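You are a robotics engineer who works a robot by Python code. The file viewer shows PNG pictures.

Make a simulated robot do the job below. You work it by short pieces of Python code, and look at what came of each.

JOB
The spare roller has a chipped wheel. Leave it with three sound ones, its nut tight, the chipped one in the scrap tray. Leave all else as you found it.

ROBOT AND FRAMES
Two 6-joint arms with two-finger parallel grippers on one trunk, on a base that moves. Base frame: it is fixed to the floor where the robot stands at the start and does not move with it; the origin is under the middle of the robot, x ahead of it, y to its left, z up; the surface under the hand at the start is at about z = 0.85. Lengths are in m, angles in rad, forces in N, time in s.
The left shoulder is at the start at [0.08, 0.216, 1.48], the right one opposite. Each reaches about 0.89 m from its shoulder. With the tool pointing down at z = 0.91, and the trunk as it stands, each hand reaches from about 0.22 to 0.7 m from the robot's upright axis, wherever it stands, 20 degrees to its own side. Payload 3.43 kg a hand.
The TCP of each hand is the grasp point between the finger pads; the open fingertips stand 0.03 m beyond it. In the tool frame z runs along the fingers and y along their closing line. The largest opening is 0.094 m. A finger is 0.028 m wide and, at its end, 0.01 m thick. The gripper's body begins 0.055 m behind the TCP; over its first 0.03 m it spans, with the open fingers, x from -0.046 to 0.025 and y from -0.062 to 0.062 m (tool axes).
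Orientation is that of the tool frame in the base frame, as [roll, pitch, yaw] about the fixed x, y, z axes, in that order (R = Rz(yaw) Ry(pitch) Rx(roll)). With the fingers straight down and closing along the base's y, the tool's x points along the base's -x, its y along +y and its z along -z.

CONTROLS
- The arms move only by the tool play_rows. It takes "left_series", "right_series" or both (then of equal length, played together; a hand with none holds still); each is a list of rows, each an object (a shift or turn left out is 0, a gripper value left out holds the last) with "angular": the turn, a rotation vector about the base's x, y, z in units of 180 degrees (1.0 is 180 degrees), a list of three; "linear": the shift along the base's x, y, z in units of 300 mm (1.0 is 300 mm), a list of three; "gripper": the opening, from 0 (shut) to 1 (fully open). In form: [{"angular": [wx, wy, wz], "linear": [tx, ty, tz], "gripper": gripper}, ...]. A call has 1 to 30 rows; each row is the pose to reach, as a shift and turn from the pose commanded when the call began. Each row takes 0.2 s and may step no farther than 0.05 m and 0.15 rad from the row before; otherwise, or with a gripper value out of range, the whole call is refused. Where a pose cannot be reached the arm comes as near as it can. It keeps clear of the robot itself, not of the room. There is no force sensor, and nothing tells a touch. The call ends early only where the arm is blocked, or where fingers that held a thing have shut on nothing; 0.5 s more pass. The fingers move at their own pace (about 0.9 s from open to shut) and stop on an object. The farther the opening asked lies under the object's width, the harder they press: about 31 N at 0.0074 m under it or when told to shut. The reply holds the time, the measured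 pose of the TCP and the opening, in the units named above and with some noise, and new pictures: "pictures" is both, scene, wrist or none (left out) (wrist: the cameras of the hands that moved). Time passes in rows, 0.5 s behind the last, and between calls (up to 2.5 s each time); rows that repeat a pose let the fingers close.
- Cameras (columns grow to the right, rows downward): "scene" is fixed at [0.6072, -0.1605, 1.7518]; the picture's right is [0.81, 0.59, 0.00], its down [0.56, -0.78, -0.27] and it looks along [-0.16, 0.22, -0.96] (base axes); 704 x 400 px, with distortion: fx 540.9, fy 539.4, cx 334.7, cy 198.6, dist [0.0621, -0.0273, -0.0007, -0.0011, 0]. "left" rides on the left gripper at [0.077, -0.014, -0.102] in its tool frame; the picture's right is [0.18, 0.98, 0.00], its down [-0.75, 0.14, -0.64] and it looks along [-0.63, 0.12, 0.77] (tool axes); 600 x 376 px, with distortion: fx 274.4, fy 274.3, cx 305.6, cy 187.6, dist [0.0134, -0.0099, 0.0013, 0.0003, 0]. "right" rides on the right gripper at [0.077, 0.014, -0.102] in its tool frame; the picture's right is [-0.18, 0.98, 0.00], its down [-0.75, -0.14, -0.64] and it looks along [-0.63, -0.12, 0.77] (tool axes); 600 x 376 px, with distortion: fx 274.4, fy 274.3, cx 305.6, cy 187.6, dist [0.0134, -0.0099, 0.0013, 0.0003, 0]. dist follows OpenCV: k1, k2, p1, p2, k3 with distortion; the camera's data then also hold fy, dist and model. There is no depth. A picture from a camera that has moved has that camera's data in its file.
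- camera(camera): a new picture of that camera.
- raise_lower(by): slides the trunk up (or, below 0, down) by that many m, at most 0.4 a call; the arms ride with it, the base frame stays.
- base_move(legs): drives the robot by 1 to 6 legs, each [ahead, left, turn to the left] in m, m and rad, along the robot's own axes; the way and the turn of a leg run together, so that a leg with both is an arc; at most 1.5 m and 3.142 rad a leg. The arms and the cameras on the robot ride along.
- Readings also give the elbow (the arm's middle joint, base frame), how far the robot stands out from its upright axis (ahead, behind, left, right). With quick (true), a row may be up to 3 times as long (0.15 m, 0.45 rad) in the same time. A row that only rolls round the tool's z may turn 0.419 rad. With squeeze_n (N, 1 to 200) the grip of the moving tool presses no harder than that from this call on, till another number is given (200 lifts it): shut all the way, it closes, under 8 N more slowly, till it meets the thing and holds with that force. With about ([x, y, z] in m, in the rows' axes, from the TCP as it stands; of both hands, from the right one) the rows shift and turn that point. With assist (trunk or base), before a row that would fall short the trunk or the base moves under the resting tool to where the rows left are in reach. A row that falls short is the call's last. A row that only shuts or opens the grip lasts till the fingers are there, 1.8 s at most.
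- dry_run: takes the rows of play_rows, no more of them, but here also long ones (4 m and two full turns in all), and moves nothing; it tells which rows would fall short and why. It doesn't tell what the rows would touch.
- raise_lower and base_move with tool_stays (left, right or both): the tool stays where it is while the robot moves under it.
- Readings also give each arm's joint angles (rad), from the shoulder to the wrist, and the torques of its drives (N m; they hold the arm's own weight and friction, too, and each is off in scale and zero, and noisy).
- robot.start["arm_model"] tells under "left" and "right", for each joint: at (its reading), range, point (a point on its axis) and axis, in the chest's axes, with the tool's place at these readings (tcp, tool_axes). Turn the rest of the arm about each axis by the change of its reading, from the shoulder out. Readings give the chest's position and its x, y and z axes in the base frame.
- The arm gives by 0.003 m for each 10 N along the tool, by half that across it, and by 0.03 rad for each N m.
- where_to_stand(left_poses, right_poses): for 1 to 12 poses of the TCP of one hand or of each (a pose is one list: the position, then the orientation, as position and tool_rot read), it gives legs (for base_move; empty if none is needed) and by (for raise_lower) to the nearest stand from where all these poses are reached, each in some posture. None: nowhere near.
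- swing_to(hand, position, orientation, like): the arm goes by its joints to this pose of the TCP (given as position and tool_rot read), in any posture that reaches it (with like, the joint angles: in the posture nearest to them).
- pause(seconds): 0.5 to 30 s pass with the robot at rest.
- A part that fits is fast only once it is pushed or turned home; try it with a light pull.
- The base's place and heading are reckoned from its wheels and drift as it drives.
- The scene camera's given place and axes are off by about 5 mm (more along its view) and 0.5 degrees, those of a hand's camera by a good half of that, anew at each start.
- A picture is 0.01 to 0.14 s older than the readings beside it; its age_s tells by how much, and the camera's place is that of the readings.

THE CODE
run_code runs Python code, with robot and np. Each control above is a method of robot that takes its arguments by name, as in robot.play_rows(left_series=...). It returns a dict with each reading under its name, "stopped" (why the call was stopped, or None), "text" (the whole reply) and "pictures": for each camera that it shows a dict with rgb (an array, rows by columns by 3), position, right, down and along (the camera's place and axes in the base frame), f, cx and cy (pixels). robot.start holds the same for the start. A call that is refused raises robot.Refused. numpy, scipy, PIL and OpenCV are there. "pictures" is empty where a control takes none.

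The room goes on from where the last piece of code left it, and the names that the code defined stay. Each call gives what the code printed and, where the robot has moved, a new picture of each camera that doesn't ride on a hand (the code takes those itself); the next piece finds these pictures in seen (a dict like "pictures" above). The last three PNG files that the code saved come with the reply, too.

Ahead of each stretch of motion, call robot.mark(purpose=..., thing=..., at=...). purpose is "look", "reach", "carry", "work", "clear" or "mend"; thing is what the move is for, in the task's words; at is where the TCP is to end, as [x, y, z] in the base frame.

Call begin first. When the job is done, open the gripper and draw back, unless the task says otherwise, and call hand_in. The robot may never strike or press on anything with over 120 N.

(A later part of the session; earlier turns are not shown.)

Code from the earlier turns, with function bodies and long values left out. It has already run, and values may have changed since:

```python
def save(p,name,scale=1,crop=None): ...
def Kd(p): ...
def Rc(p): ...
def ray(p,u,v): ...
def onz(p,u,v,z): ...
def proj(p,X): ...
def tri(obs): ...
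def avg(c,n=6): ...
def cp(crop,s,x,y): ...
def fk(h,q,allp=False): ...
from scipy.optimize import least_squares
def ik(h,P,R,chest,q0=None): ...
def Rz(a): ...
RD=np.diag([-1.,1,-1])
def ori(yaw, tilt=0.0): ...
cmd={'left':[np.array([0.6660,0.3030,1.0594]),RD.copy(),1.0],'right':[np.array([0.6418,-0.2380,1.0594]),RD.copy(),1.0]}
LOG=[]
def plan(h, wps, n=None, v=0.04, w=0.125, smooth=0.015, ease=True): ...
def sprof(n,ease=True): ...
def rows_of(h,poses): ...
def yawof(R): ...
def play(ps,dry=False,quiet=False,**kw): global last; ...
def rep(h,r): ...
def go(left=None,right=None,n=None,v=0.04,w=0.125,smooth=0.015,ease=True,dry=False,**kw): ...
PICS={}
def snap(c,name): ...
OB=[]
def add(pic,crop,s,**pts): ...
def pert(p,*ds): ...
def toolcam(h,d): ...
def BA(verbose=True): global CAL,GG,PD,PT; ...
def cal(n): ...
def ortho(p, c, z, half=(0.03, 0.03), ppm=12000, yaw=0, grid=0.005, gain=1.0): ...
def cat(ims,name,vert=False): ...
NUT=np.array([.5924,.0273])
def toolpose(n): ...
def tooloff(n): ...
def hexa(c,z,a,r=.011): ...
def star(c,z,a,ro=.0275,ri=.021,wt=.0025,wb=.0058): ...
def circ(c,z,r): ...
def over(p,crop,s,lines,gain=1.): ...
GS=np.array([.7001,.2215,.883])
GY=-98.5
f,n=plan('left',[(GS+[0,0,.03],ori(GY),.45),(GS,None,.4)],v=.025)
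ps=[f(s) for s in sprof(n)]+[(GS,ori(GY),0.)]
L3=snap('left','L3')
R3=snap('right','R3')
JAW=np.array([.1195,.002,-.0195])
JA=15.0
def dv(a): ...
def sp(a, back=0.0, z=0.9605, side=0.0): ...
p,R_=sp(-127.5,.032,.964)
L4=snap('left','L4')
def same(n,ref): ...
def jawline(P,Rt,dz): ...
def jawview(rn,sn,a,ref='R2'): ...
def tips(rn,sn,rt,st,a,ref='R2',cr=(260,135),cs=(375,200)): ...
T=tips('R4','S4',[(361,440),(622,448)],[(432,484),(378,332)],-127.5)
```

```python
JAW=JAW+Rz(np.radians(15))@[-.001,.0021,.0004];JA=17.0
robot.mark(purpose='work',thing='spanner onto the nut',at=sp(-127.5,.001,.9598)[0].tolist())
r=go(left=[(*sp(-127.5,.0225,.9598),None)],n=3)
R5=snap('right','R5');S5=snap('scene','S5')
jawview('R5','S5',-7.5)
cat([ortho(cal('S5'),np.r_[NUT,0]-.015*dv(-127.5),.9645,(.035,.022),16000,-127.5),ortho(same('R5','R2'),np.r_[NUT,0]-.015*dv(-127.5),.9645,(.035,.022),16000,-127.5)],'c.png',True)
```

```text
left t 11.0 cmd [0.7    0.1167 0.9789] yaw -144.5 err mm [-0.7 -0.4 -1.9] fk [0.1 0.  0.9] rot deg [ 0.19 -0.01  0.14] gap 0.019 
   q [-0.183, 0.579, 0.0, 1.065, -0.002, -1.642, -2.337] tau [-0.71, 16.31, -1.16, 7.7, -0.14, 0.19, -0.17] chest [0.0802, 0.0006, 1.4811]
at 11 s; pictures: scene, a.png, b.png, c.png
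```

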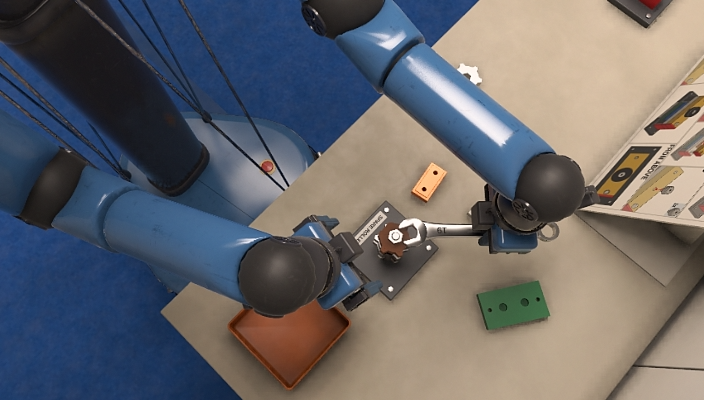

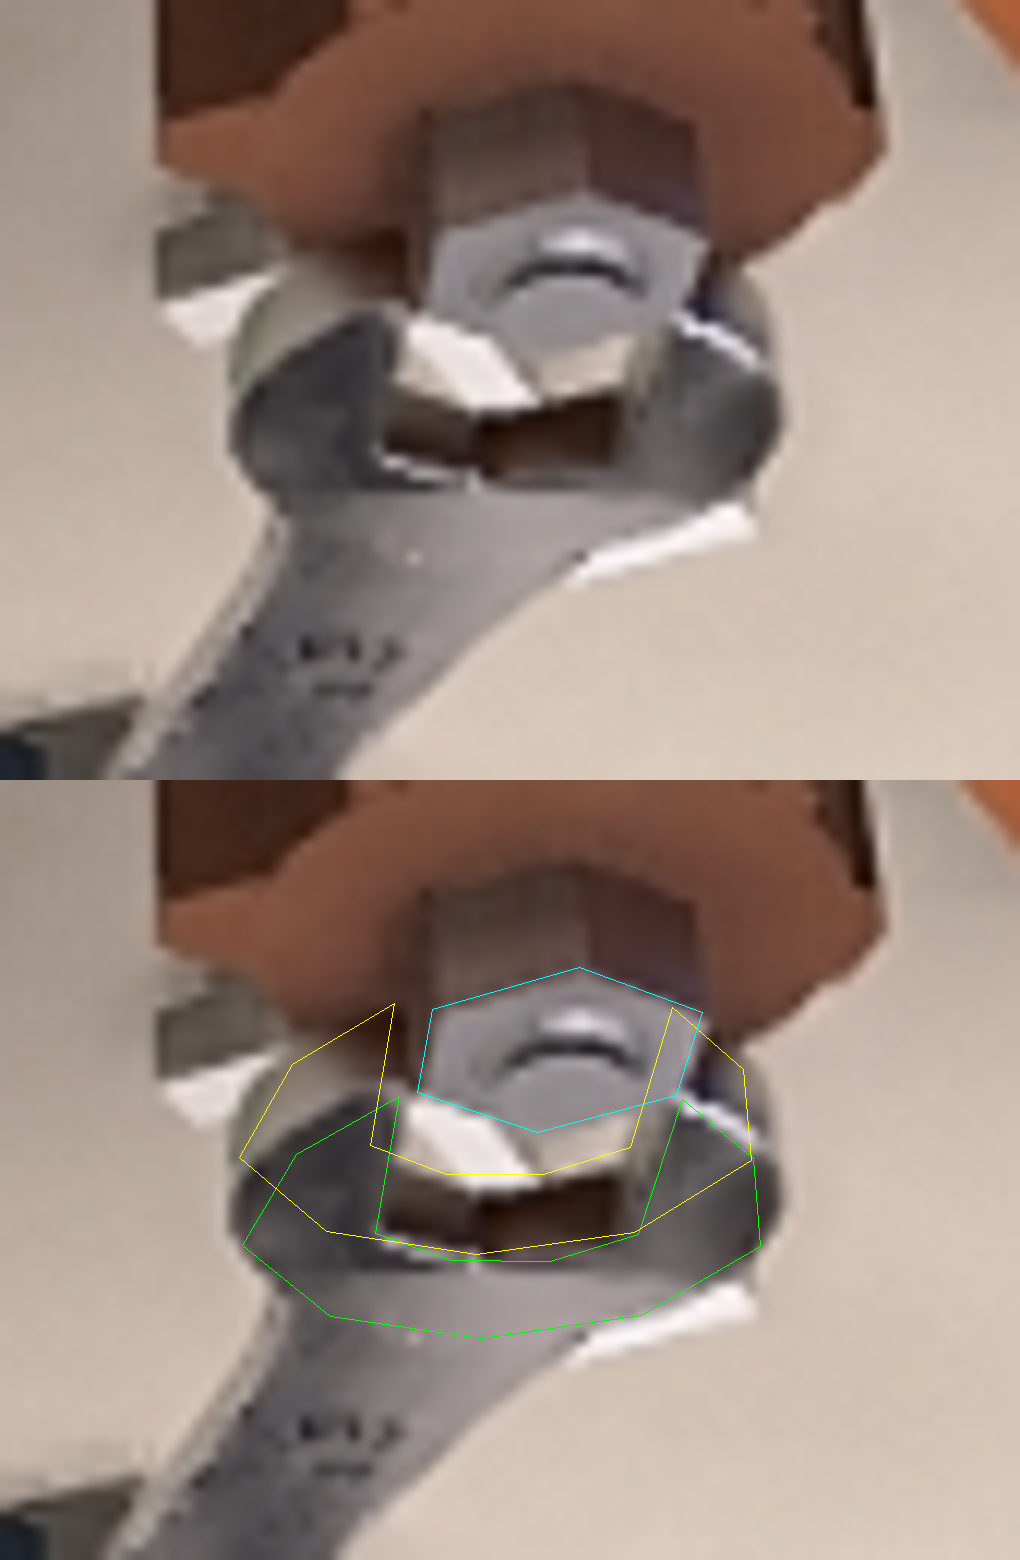

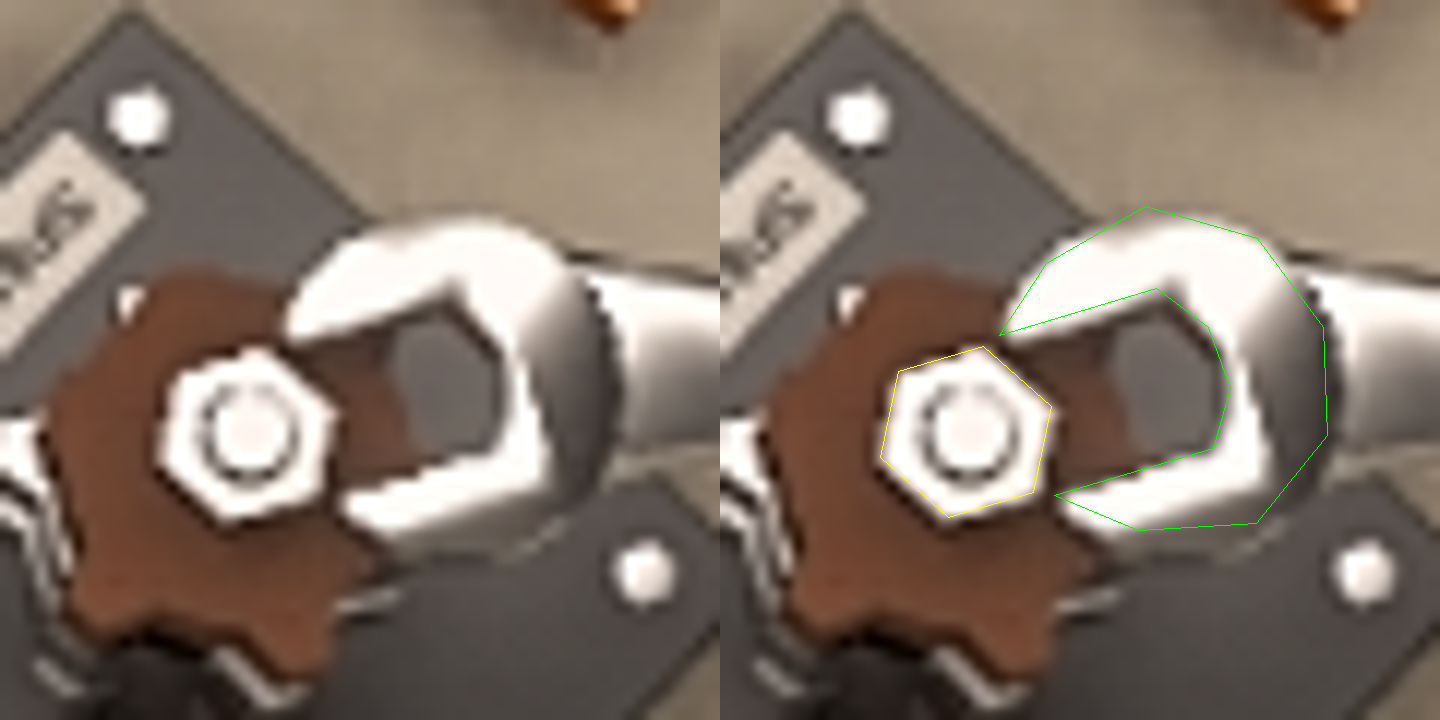

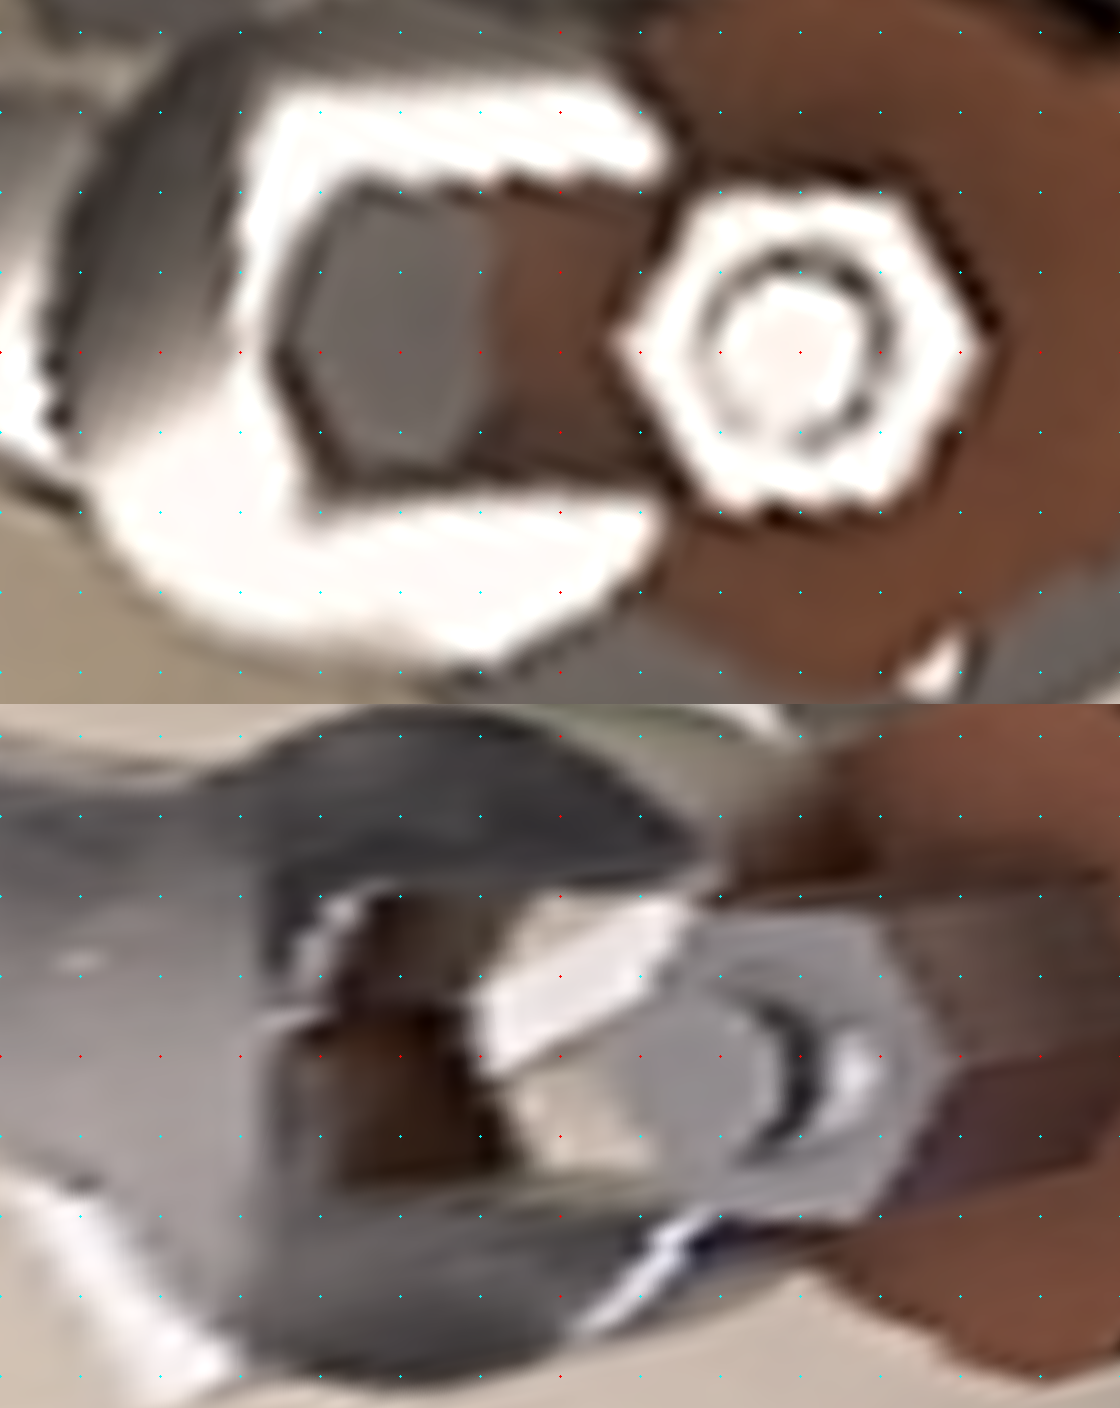

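```python
JAW=JAW+Rz(np.radians(JA))@[0,.0008,0];JA=17.5
ps=[(*sp(-127.5,b,.9598),0.) for b in (.0212,.018,.012,.006,.002,.0005)]
r=play({'left':ps})
R6=snap('right','R6');S6=snap('scene','S6');L6=snap('left','L6')
jawview('R6','S6',-7.5)
def wrench(h,r,base):
    q=r[h+'_joint angles'];P,RR,pts,axs=fk(h,q,True);idx=[0,1,3,4,5,6]
    J=np.array([np.r_[np.cross(axs[i],P-pts[i]),axs[i]] for i in idx])
    dt=(np.array(r[h+'_joint torques'])-base)[idx]
    return np.linalg.solve(J,dt)
def grav(h,r):
    P,RR,pts,axs=fk(h,r[h+'_joint angles'],True)
    re=np.linalg.norm((pts[3]-pts[1])[:2]);rw=np.linalg.norm((pts[5]-pts[3])[:2]);return re,rw
for c,x in LOG: print(grav('left',x),x['left_joint torques'])
```

```text
left t 12.7 cmd [0.6866 0.099  0.9789] yaw -145.0 err mm [-0.1  0.6 -1.6] fk [ 0.7  0.7 -0.3] rot deg [-0.06  0.03  0.01] gap 0.019 
   q [-0.216, 0.546, 0.0, 1.121, 0.002, -1.667, -2.311] tau [-1.62, 14.97, -1.06, 7.13, 0.22, -0.37, -0.31] chest [0.0806, -0.0, 1.48]
(np.float64(0.21994158111104783), np.float64(0.31933227857136975)) [-0.57, 15.17, -0.97, 7.36, 0.0, 0.15, -0.15]
(np.float64(0.24676330643851918), np.float64(0.2941480423002763)) [-0.6, 15.93, -0.97, 6.96, -0.09, 0.14, -0.17]
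(np.float64(0.23306096064168896), np.float64(0.3194558312660993)) [-0.13, 16.29, -1.04, 8.24, -0.04, 0.05, -0.16]
(np.float64(0.2294014812504749), np.float64(0.31940408988403196)) [-0.71, 16.31, -1.16, 7.7, -0.14, 0.19, -0.17]
(np.float64(0.21993956025929456), np.float64(0.31963174552504603)) [-1.62, 14.97, -1.06, 7.13, 0.22, -0.37, -0.31]
at 13 s; pictures: scene, a.png, b.png
```

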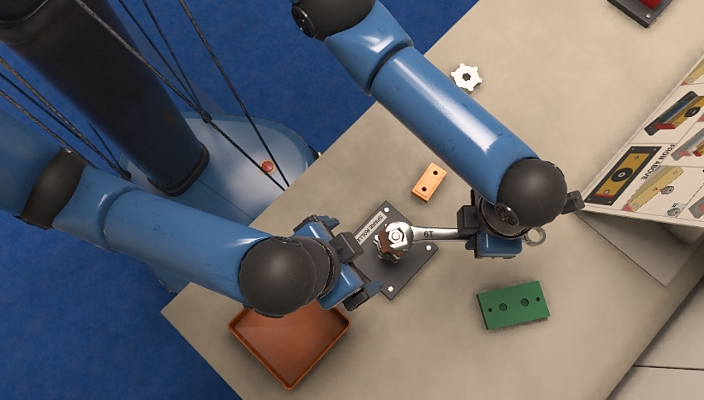

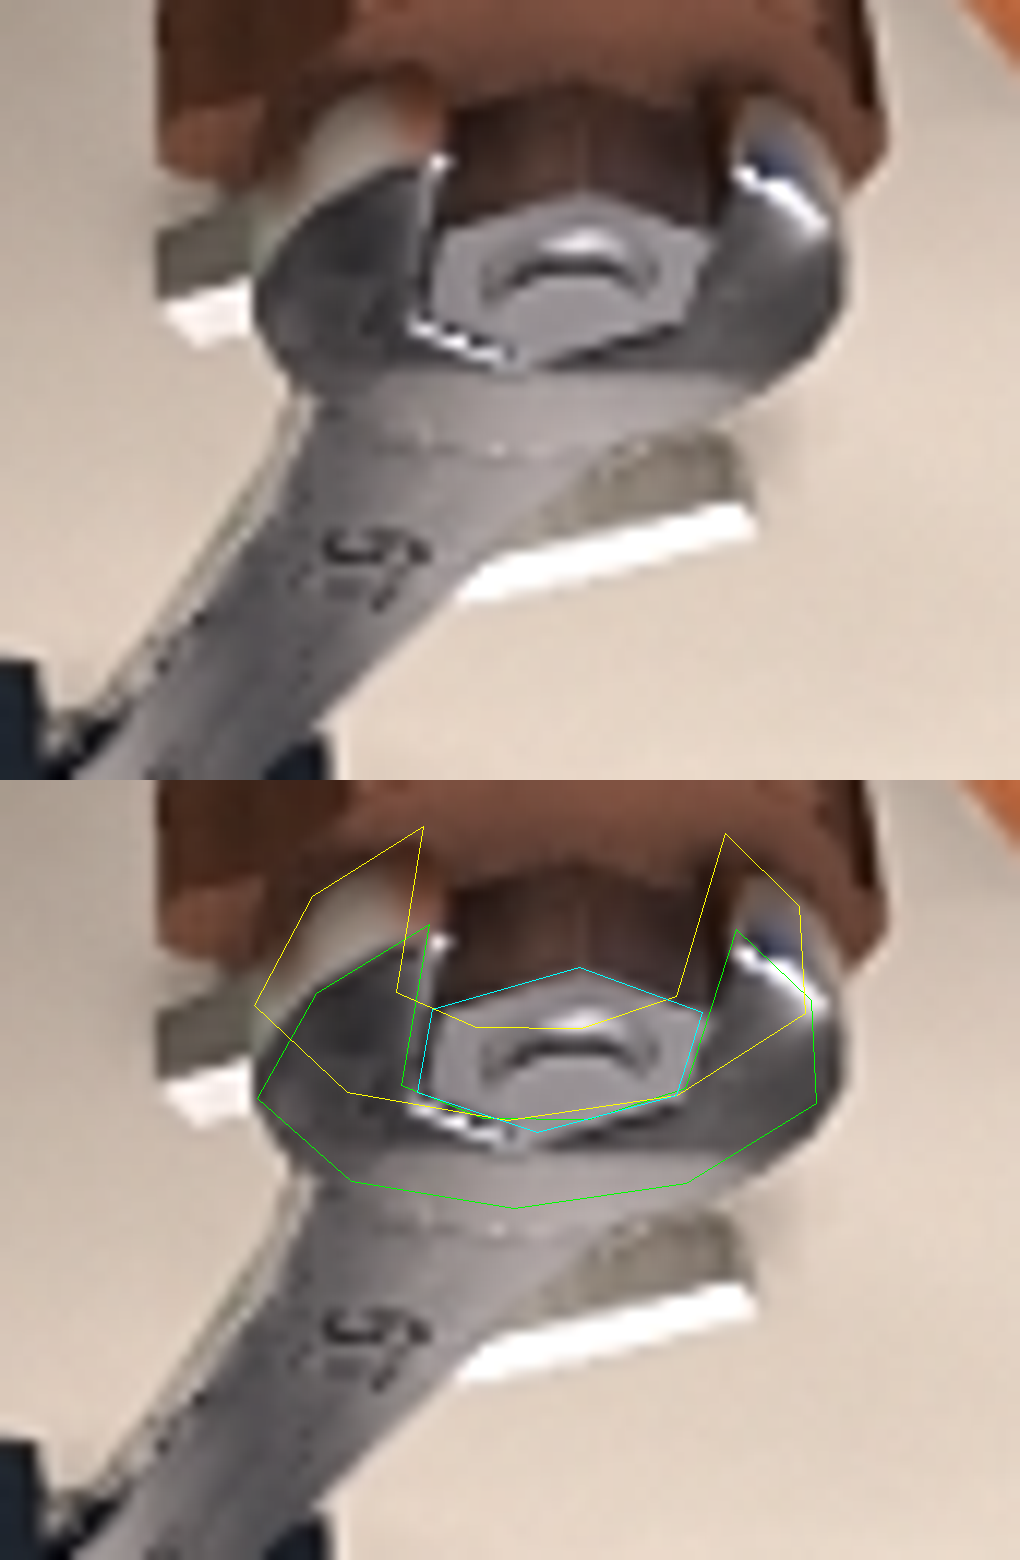

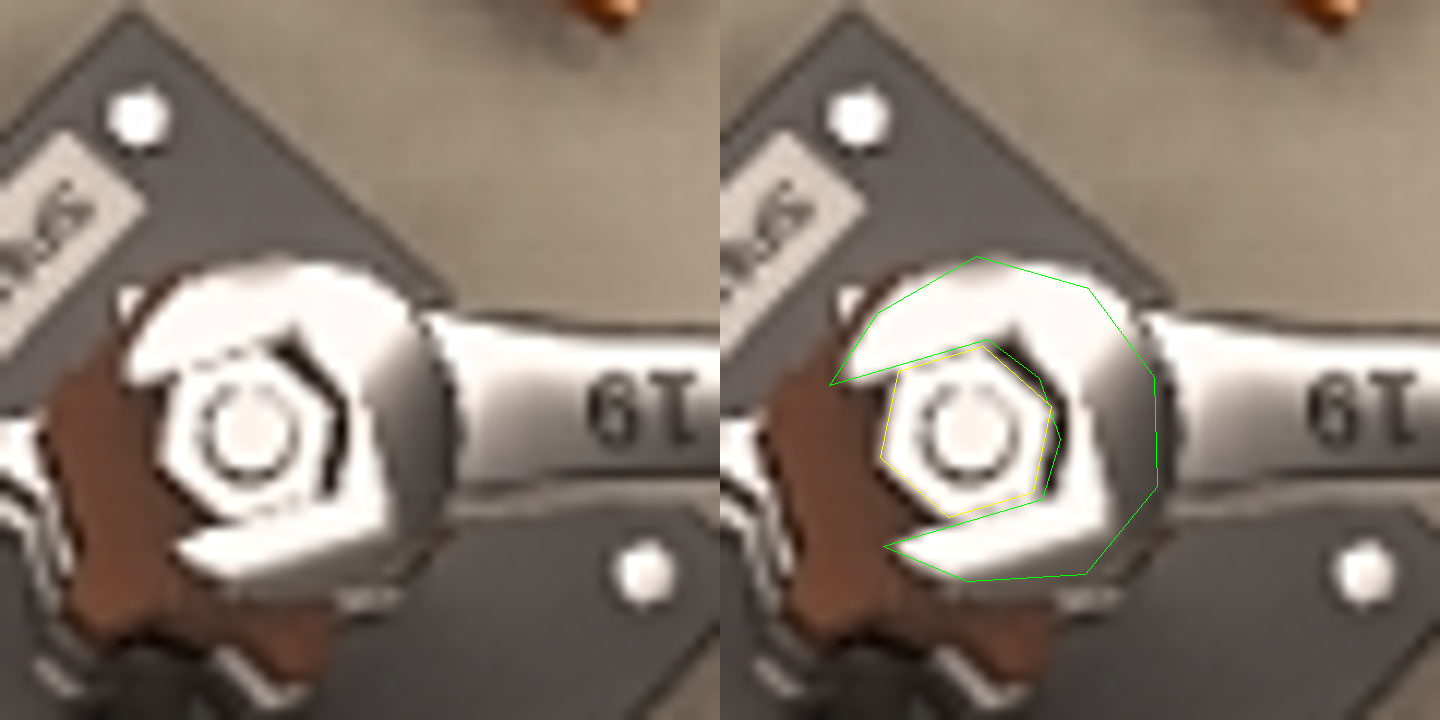

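```python
def base(h,r):
    re,rw=grav(h,r)
    t4=7.7+ (rw-.3194)*26
    return np.array([-.5,t4+8.1+(re-.226)*42,-1,t4,-.06,.13,-.17])
def nuttq(r):
    w=wrench('left',r,base('left',r));d=np.array(r['left_position'])-np.r_[NUT,.96]
    M=w[3:]+np.cross(d,w[:3]);print('   F',w[:3].round(1),'M@nut',M.round(2));return M[2]
def turn(a0,a1,back=.0005,z0=.9598,z1=None,step=5.,**kw):
    n=max(2,int(np.ceil(abs(a1-a0)/step)));z1=z0 if z1 is None else z1
    r=play({'left':[(*sp(a0+(a1-a0)*s,back,z0+(z1-z0)*s),0.) for s in np.arange(1,n+1)/n]},**kw);nuttq(r);return r
nuttq(r)
robot.mark(purpose='work',thing='loosen the nut with the spanner',at=sp(-67.5,.0005,.9598)[0].tolist())
r=turn(-127.5,-117.5,step=3.4)
def look(k,ref='R2'):
    snap('right','R%s'%k);snap('scene','S%s'%k);snap('left','L%s'%k)
    cat([over(same('R%s'%k,ref),(255,95,360,200),7,[]),ortho(cal('S%s'%k),NUT,.9645,(.035,.035),10500)],'a.png');save(PICS['L%s'%k],'b.png',2,(150,0,450,240))
look(7)
```

```text
F [-0.2 -1.8 -0.2] M@nut [ 0.23  0.52 -0.29]
left t 13.6 cmd [0.6727 0.1142 0.9789] yaw -135.0 err mm [ 1.9 -1.8 -1.2] fk [ 2.4 -1.6  0.1] rot deg [-0.39 -0.3  -0.88] gap 0.019 
   q [-0.195, 0.49, 0.0, 1.215, 0.005, -1.698, -2.173] tau [0.81, 11.22, -0.97, 6.17, -0.72, -1.56, 0.08] chest [0.0811, -0.0005, 1.4801]
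   F [-6.6  3.4  0.4] M@nut [0.22 0.03 1.09]
at 14 s; pictures: scene, a.png, b.png
```

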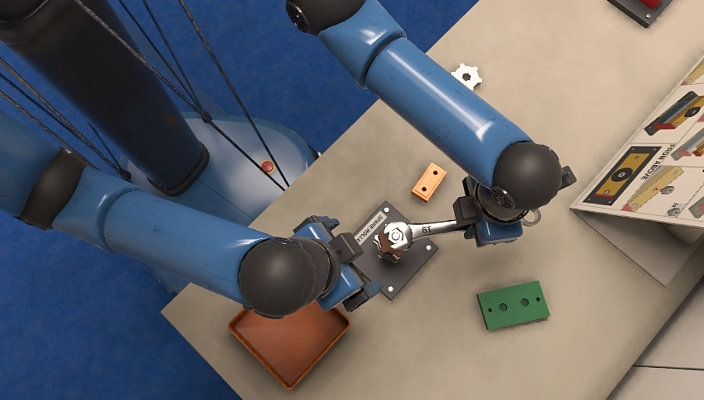

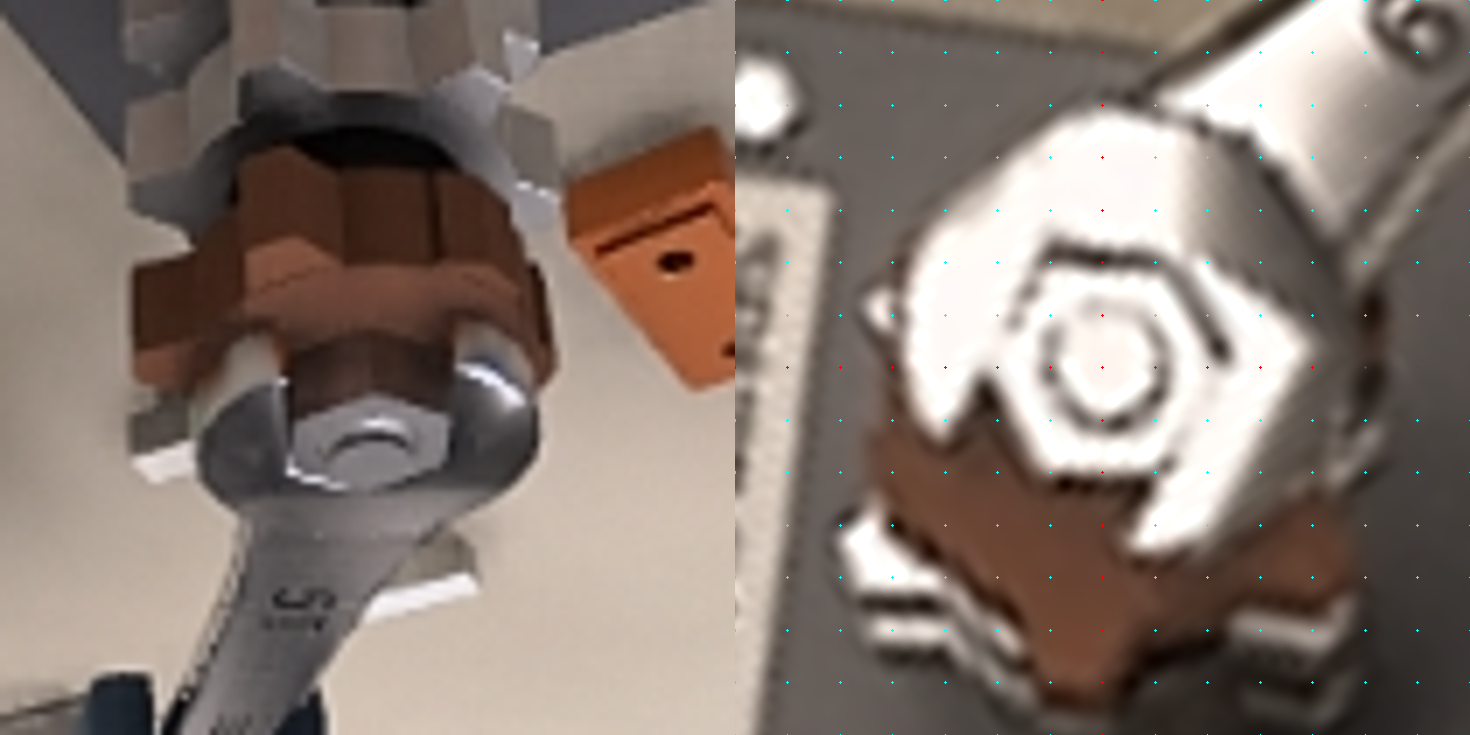

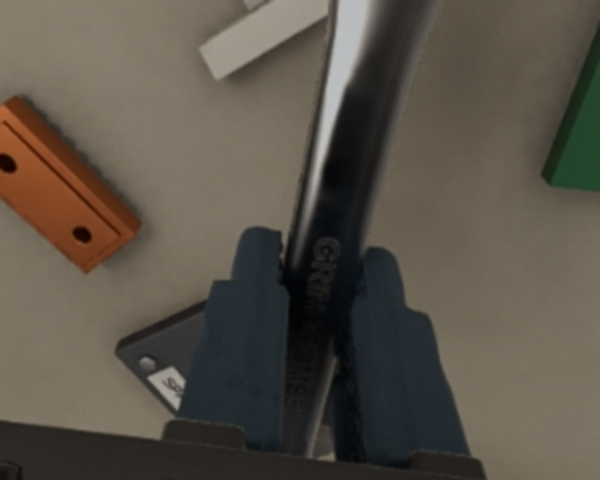

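```python
r=turn(-117.5,-107.5,step=3.4);look(8)
```

```text
left t 14.6 cmd [0.6564 0.1268 0.9789] yaw -125.0 err mm [ 1.2 -0.6 -1.8] fk [ 1.  -1.1 -0.4] rot deg [-0.12 -0.17 -0.28] gap 0.019 
   q [-0.178, 0.429, 0.0, 1.312, 0.002, -1.737, -2.009] tau [0.19, 11.75, -1.14, 6.92, -0.41, -1.01, -0.08] chest [0.0811, -0.0002, 1.48]
   F [-5.1  2.1  0.9] M@nut [ 0.15 -0.12  0.73]
at 15 s; pictures: scene, a.png, b.png
```

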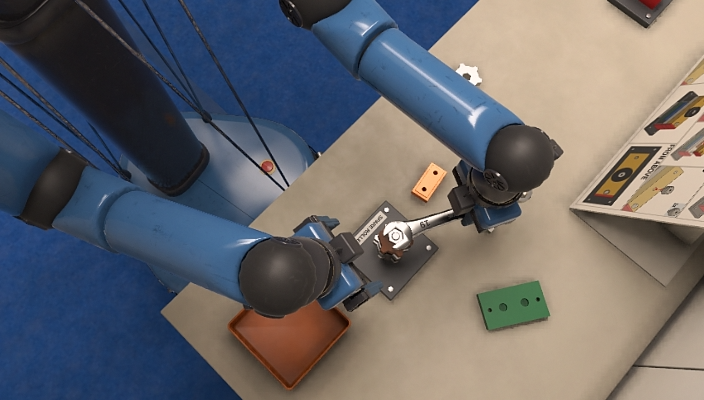

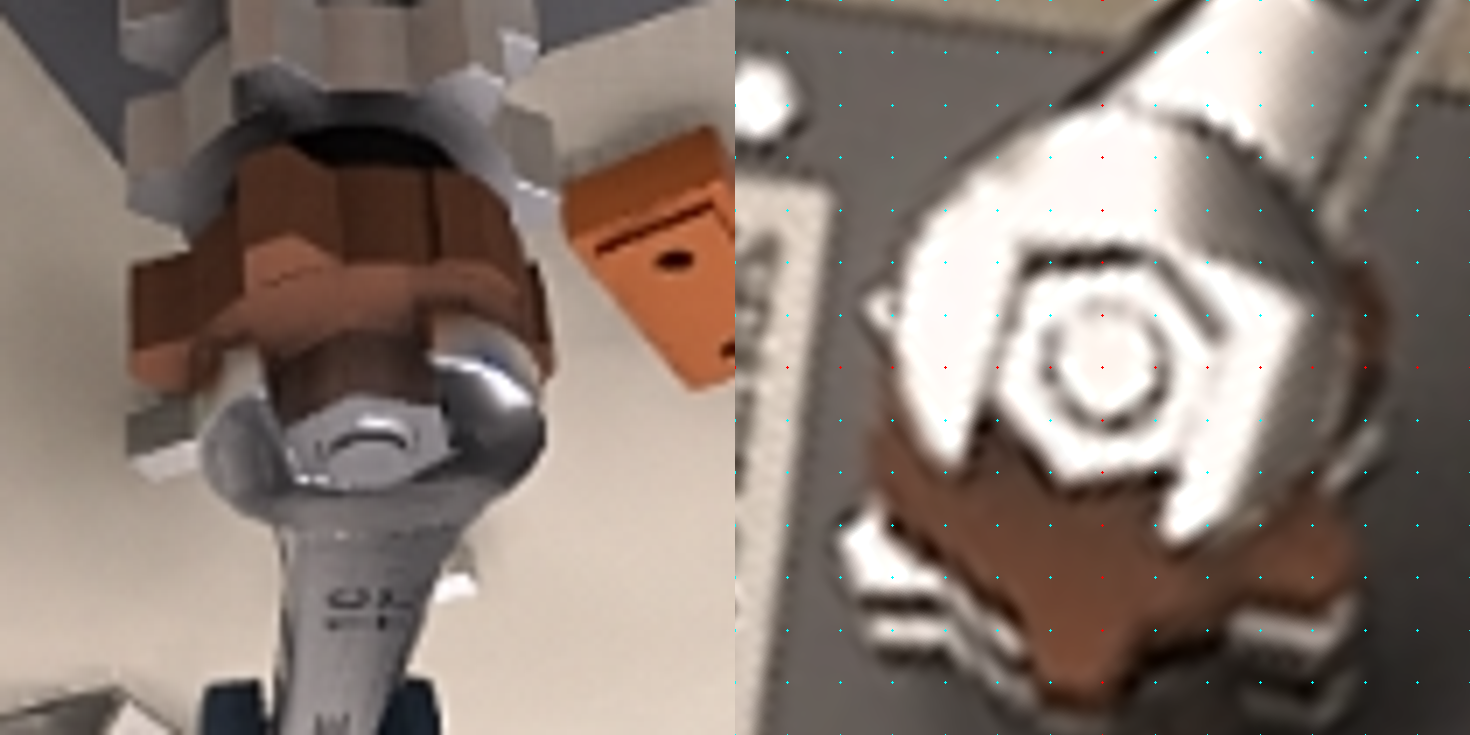

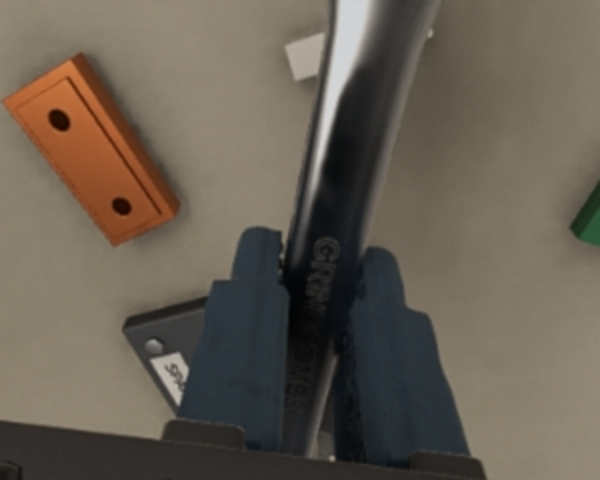

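```python
r=turn(-107.5,-77.5,step=5,z1=.960);look(9)
```

```text
left t 16.2 cmd [0.598  0.1455 0.9791] yaw -95.0 err mm [-0.3 -1.4 -1.7] fk [-0.5  0.7 -1. ] rot deg [-0.18 -0.08  0.31] gap 0.019 
   q [-0.159, 0.251, 0.0, 1.578, 0.003, -1.826, -1.492] tau [-1.79, 10.75, -1.27, 7.25, 0.43, -0.17, -0.31] chest [0.0804, 0.0012, 1.4793]
   F [-1.4 -2.4 -0.4] M@nut [0.07 0.05 0.01]
at 16 s; pictures: scene, a.png, b.png
```

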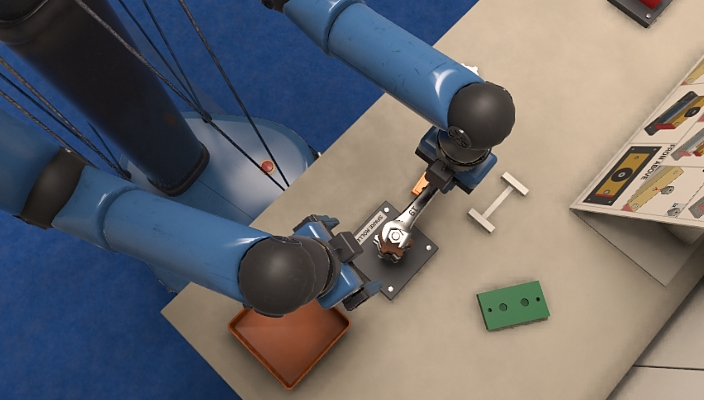

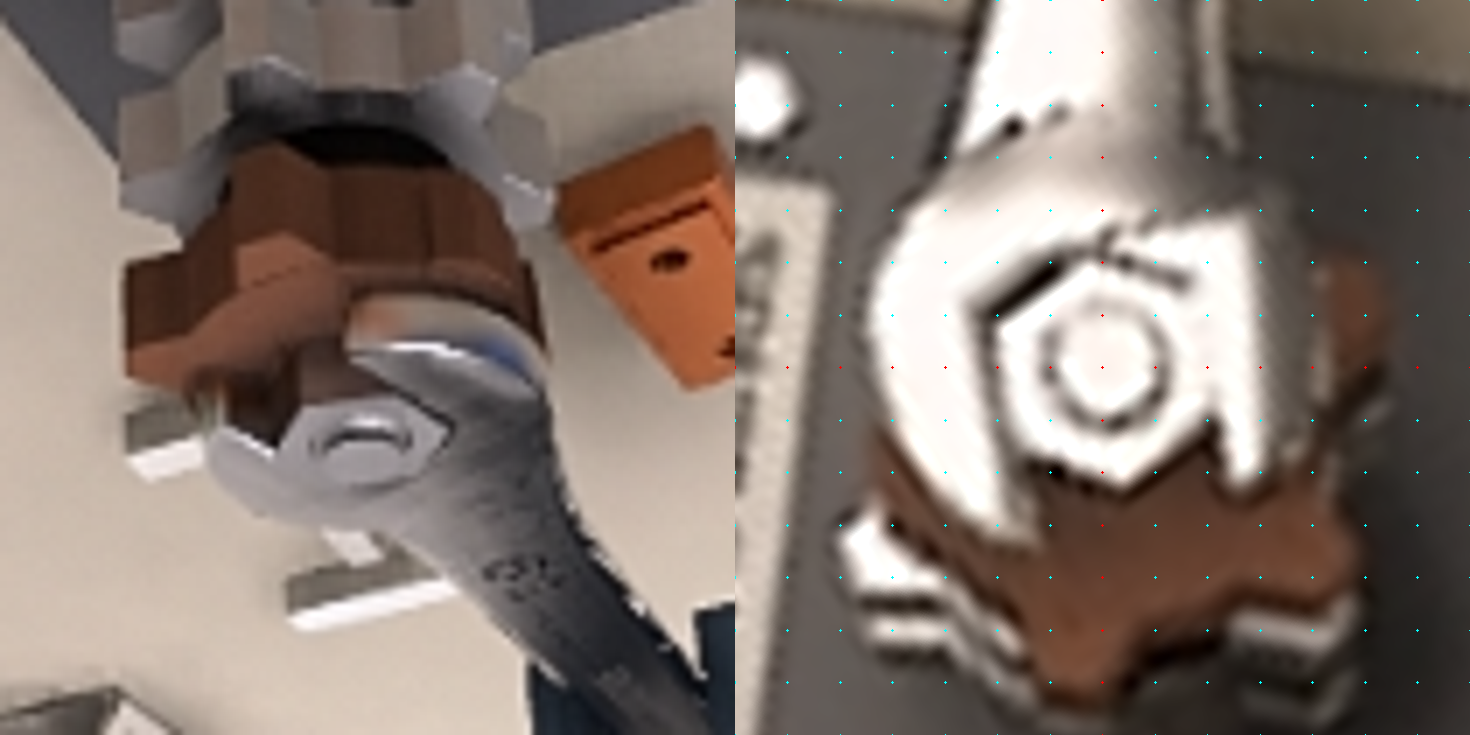

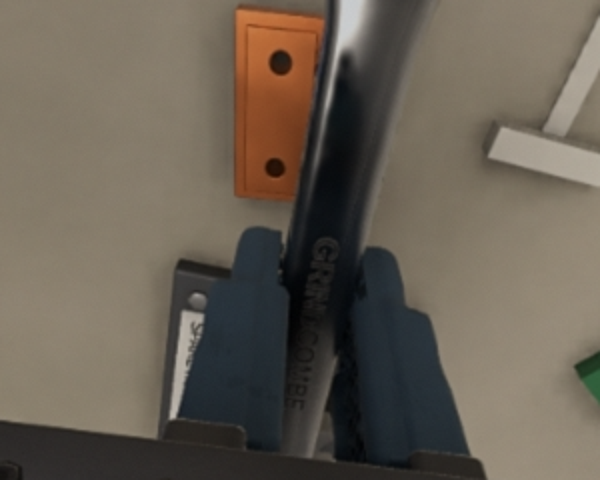

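```python
robot.mark(purpose='carry',thing='spanner back to its rest',at=(GS+[0,0,.0005]).tolist())
pre=[(*sp(-77.5,b,z),0.) for b,z in ((.005,.960),(.014,.9602),(.028,.962))]
keep=cmd['left'];cmd['left']=list(pre[-1])
fl,n=plan('left',[([.62,.205,.987],ori(-96),None),(GS+[0,0,.04],ori(-99.5),None),(GS+[0,0,.008],None,None)],v=.025)
cmd['left']=keep
pl=pre+[fl(s) for s in sprof(12)]+[(GS+[0,0,.003],ori(-99.5),0.),(GS+[0,0,.0003],ori(-99.5),0.)]
fr,n=plan('right',[(np.r_[NUT,1.012],ori(-21),.38)])
pr=[fr(s) for s in sprof(len(pl))];print(n,len(pl))
play({'left':pl,'right':pr},dry=True)
r=play({'left':pl,'right':pr});print(wrench('left',r,base('left',r)))
snap('left','L10');snap('right','R10')
save(PICS['L10'],'a.png',2);save(PICS['R10'],'b.png',2)
```

```text
15 17
17 every row is in reach
left t 20.2 cmd [0.7001 0.2215 0.8833] yaw -99.5 err mm [-1.2 -1.2 -1.5] fk [-1.3 -0.2 -1.2] rot deg [ 0.24  0.05 -0.11] gap 0.019 
   q [0.007, 0.63, 0.0, 0.667, -0.005, -1.299, -1.745] tau [-0.94, 16.64, -1.2, 7.58, -0.08, 0.12, -0.19] chest [0.0803, 0.0008, 1.4792]
right t 20.2 cmd [0.5924 0.0273 1.012 ] yaw -21.0 err mm [ 0.9  0.9 -0.6] fk [ 0.1  1.5 -1.5] rot deg [-0.04  0.14 -0.  ] gap 0.0371 
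   q [-0.513, 0.421, 0.0, 1.428, 0.0, -1.854, 0.88] tau [0.07, 22.75, 0.37, 9.62, 0.16, 0.03, 0.1] chest [0.0803, 0.0008, 1.4792]
[-1.118  -0.787   2.1684  0.1742 -0.2197 -0.0214]
at 20 s; pictures: scene, a.png, b.png
```

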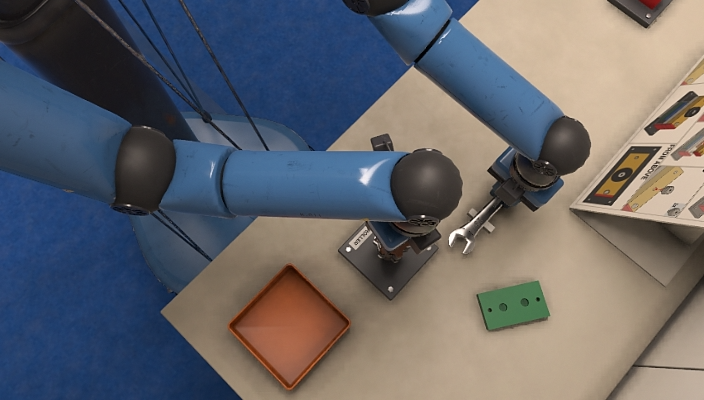

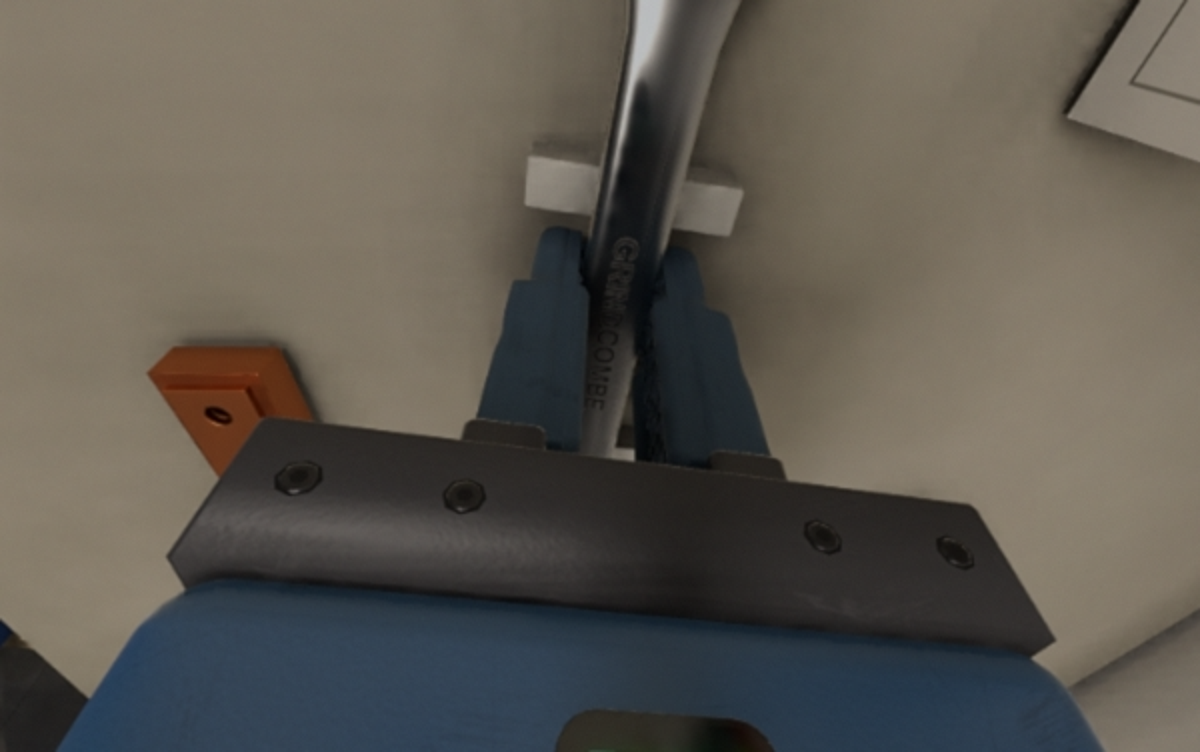

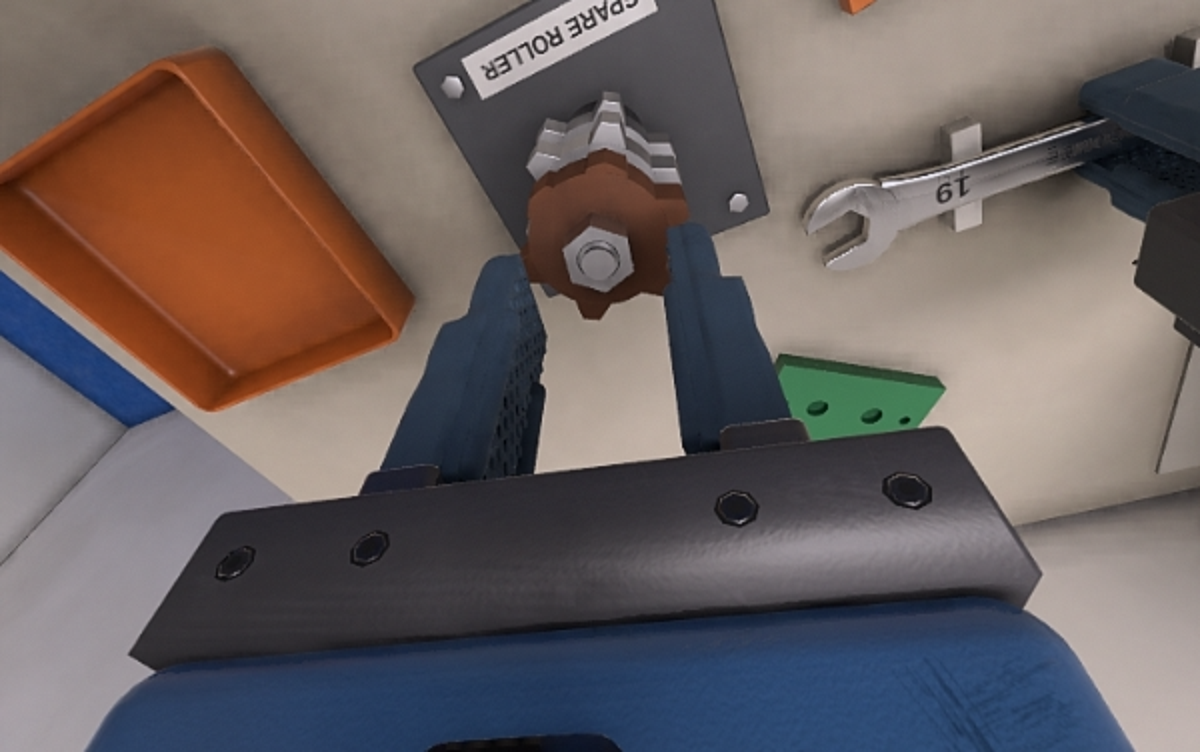

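```python
from scipy import ndimage as ndi
def blob(p,k):
    X=PT[k];bright=k[0]=='b';rad={'b':.004,'o':.004,'g':.003 if k[1]=='s' else .007}[k[0]]
    uv=proj(p,X)[0];H,W=p['rgb'].shape[:2]
    if not(8<uv[0]<W-8 and 8<uv[1]<H-8) or (X-p['position'])@p['along']<.02: return None
    half=rad+.005;ppm=8000
    g=np.array(ortho(p,X,X[2],(half,half),ppm,0,0)).astype(float).max(2)
    if not bright: g=-g
    n=g.shape[0];yy,xx=np.mgrid[:n,:n];rr=np.hypot(xx-n/2,yy-n/2)/ppm
    fg=np.percentile(g[rr<rad*.6],30);bg=np.median(g[rr>rad+.002])
    if fg-bg<18: return None
    lab,_=ndi.label(g>(fg+bg)/2);l=lab[n//2,n//2]
    if l==0: return None
    m=ndi.binary_fill_holes(lab==l);a=np.sqrt(m.sum()/np.pi)/ppm
    if not .7<a/rad<1.25 or m[0].any() or m[-1].any() or m[:,0].any() or m[:,-1].any(): return None
    ev=np.linalg.eigvalsh(np.cov(xx[m],yy[m]))
    if ev[1]/ev[0]>1.45: return None
    return proj(p,X+[(xx[m].mean()-n/2)/ppm,(n/2-yy[m].mean())/ppm,0])[0]
def pnp(n,extra=(),keep=False,skip=()):
    p=PICS[n];ob=[(k,blob(cal(n),k)) for k in ('bNL','bNR','bFL','bFR','oA','oB','gs1','gs2','gb1','gb2') if k not in skip];ob=[o for o in ob if o[1] is not None]+list(extra)
    if not ob: print('no marks');return tooloff(n)
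    X=np.array([PT[k] if isinstance(k,str) else k for k,_ in ob]);U=np.array([o[1] for o in ob])
    f=lambda d:np.r_[((proj(pert(p,d,CAL[p['cam']]),X)-U)/.3).ravel(),d/([.001]*3+[.002]*3)]
    s=least_squares(f,np.zeros(6),x_scale=.001,loss='soft_l1',f_scale=2);PD[n]=s.x
    print([(o[0],e.round(1).tolist()) for o,e in zip(ob,s.fun[:-6].reshape(-1,2)*.3)])
    if keep: OB.extend([(n,k,*uv) for k,uv in ob])
    return tooloff(n)
pnp('R10',keep=True)
for n in ('L4','L6','L8','L9'): pnp(n,keep=n in('L4',))
pnp('R9')
save(PICS['R10'],'a.png',7,(200,20,390,170))
cat([ortho(cal('R10'),NUT,.965,(.02,.02),18000,-21),ortho(cal('R10'),NUT,.954,(.033,.033),10900,-8)],'b.png')
```

```text
[('bNR', [0.1, -0.0]), ('bFL', [0.2, -0.1]), ('gs2', [-0.0, 0.2]), ('gb1', [-0.1, 0.0]), ('gb2', [-0.1, -0.1])]
R10 tool [0.5927 0.0286 1.0109] off mm [ 0.3  1.3 -1.1] deg [-0.07  0.19 -0.12]
[('bNL', [0.6, 0.2]), ('oA', [-0.1, -0.2]), ('oB', [-0.2, -0.1]), ('gs1', [0.1, 0.0]), ('gb1', [0.0, 0.0]), ('gb2', [-0.1, 0.0])]
L4 tool [0.7062 0.1266 0.9821] off mm [ 0.8 -0.4 -1.4] deg [-0.04 -0.08  0.02]
[('bNL', [0.5, 0.4]), ('oA', [-0.0, -0.2]), ('oB', [-0.2, -0.2]), ('gs1', [0.0, 0.1]), ('gb1', [-0.0, 0.1])]
L6 tool [0.6885 0.1002 0.978 ] off mm [ 1.9  1.3 -0.9] deg [-0.19  0.04  0.17]
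[('bNL', [0.5, 0.7]), ('oA', [-0.0, -0.2]), ('oB', [-0.1, -0.3]), ('gs1', [0.2, 0.2]), ('gs2', [0.2, -0.0]), ('gb1', [-0.1, 0.0]), ('gb2', [-0.3, 0.0])]
L8 tool [0.6581 0.1266 0.9778] off mm [ 1.7 -0.2 -1.1] deg [-0.18 -0.31 -0.23]
[('bNL', [0.2, 0.7]), ('oA', [-0.0, -0.1]), ('oB', [-0.0, -0.3]), ('gs1', [0.1, 0.0]), ('gs2', [0.1, 0.1]), ('gb1', [-0.2, -0.1]), ('gb2', [-0.2, -0.0])]
L9 tool [0.5981 0.1462 0.978 ] off mm [ 0.   0.7 -1.1] deg [-0.29 -0.16  0.42]
[('bNL', [-0.1, -0.0]), ('bNR', [0.0, -0.0]), ('bFR', [0.0, -0.1]), ('oA', [0.2, 0.0]), ('oB', [-0.1, 0.1]), ('gs1', [-0.0, 0.1])]
R9 tool [ 0.555  -0.0533  1.0293] off mm [ 0.3 -0.4 -1. ] deg [-0.25 -0.01 -0.19]
at 20 s; pictures: a.png, b.png
```

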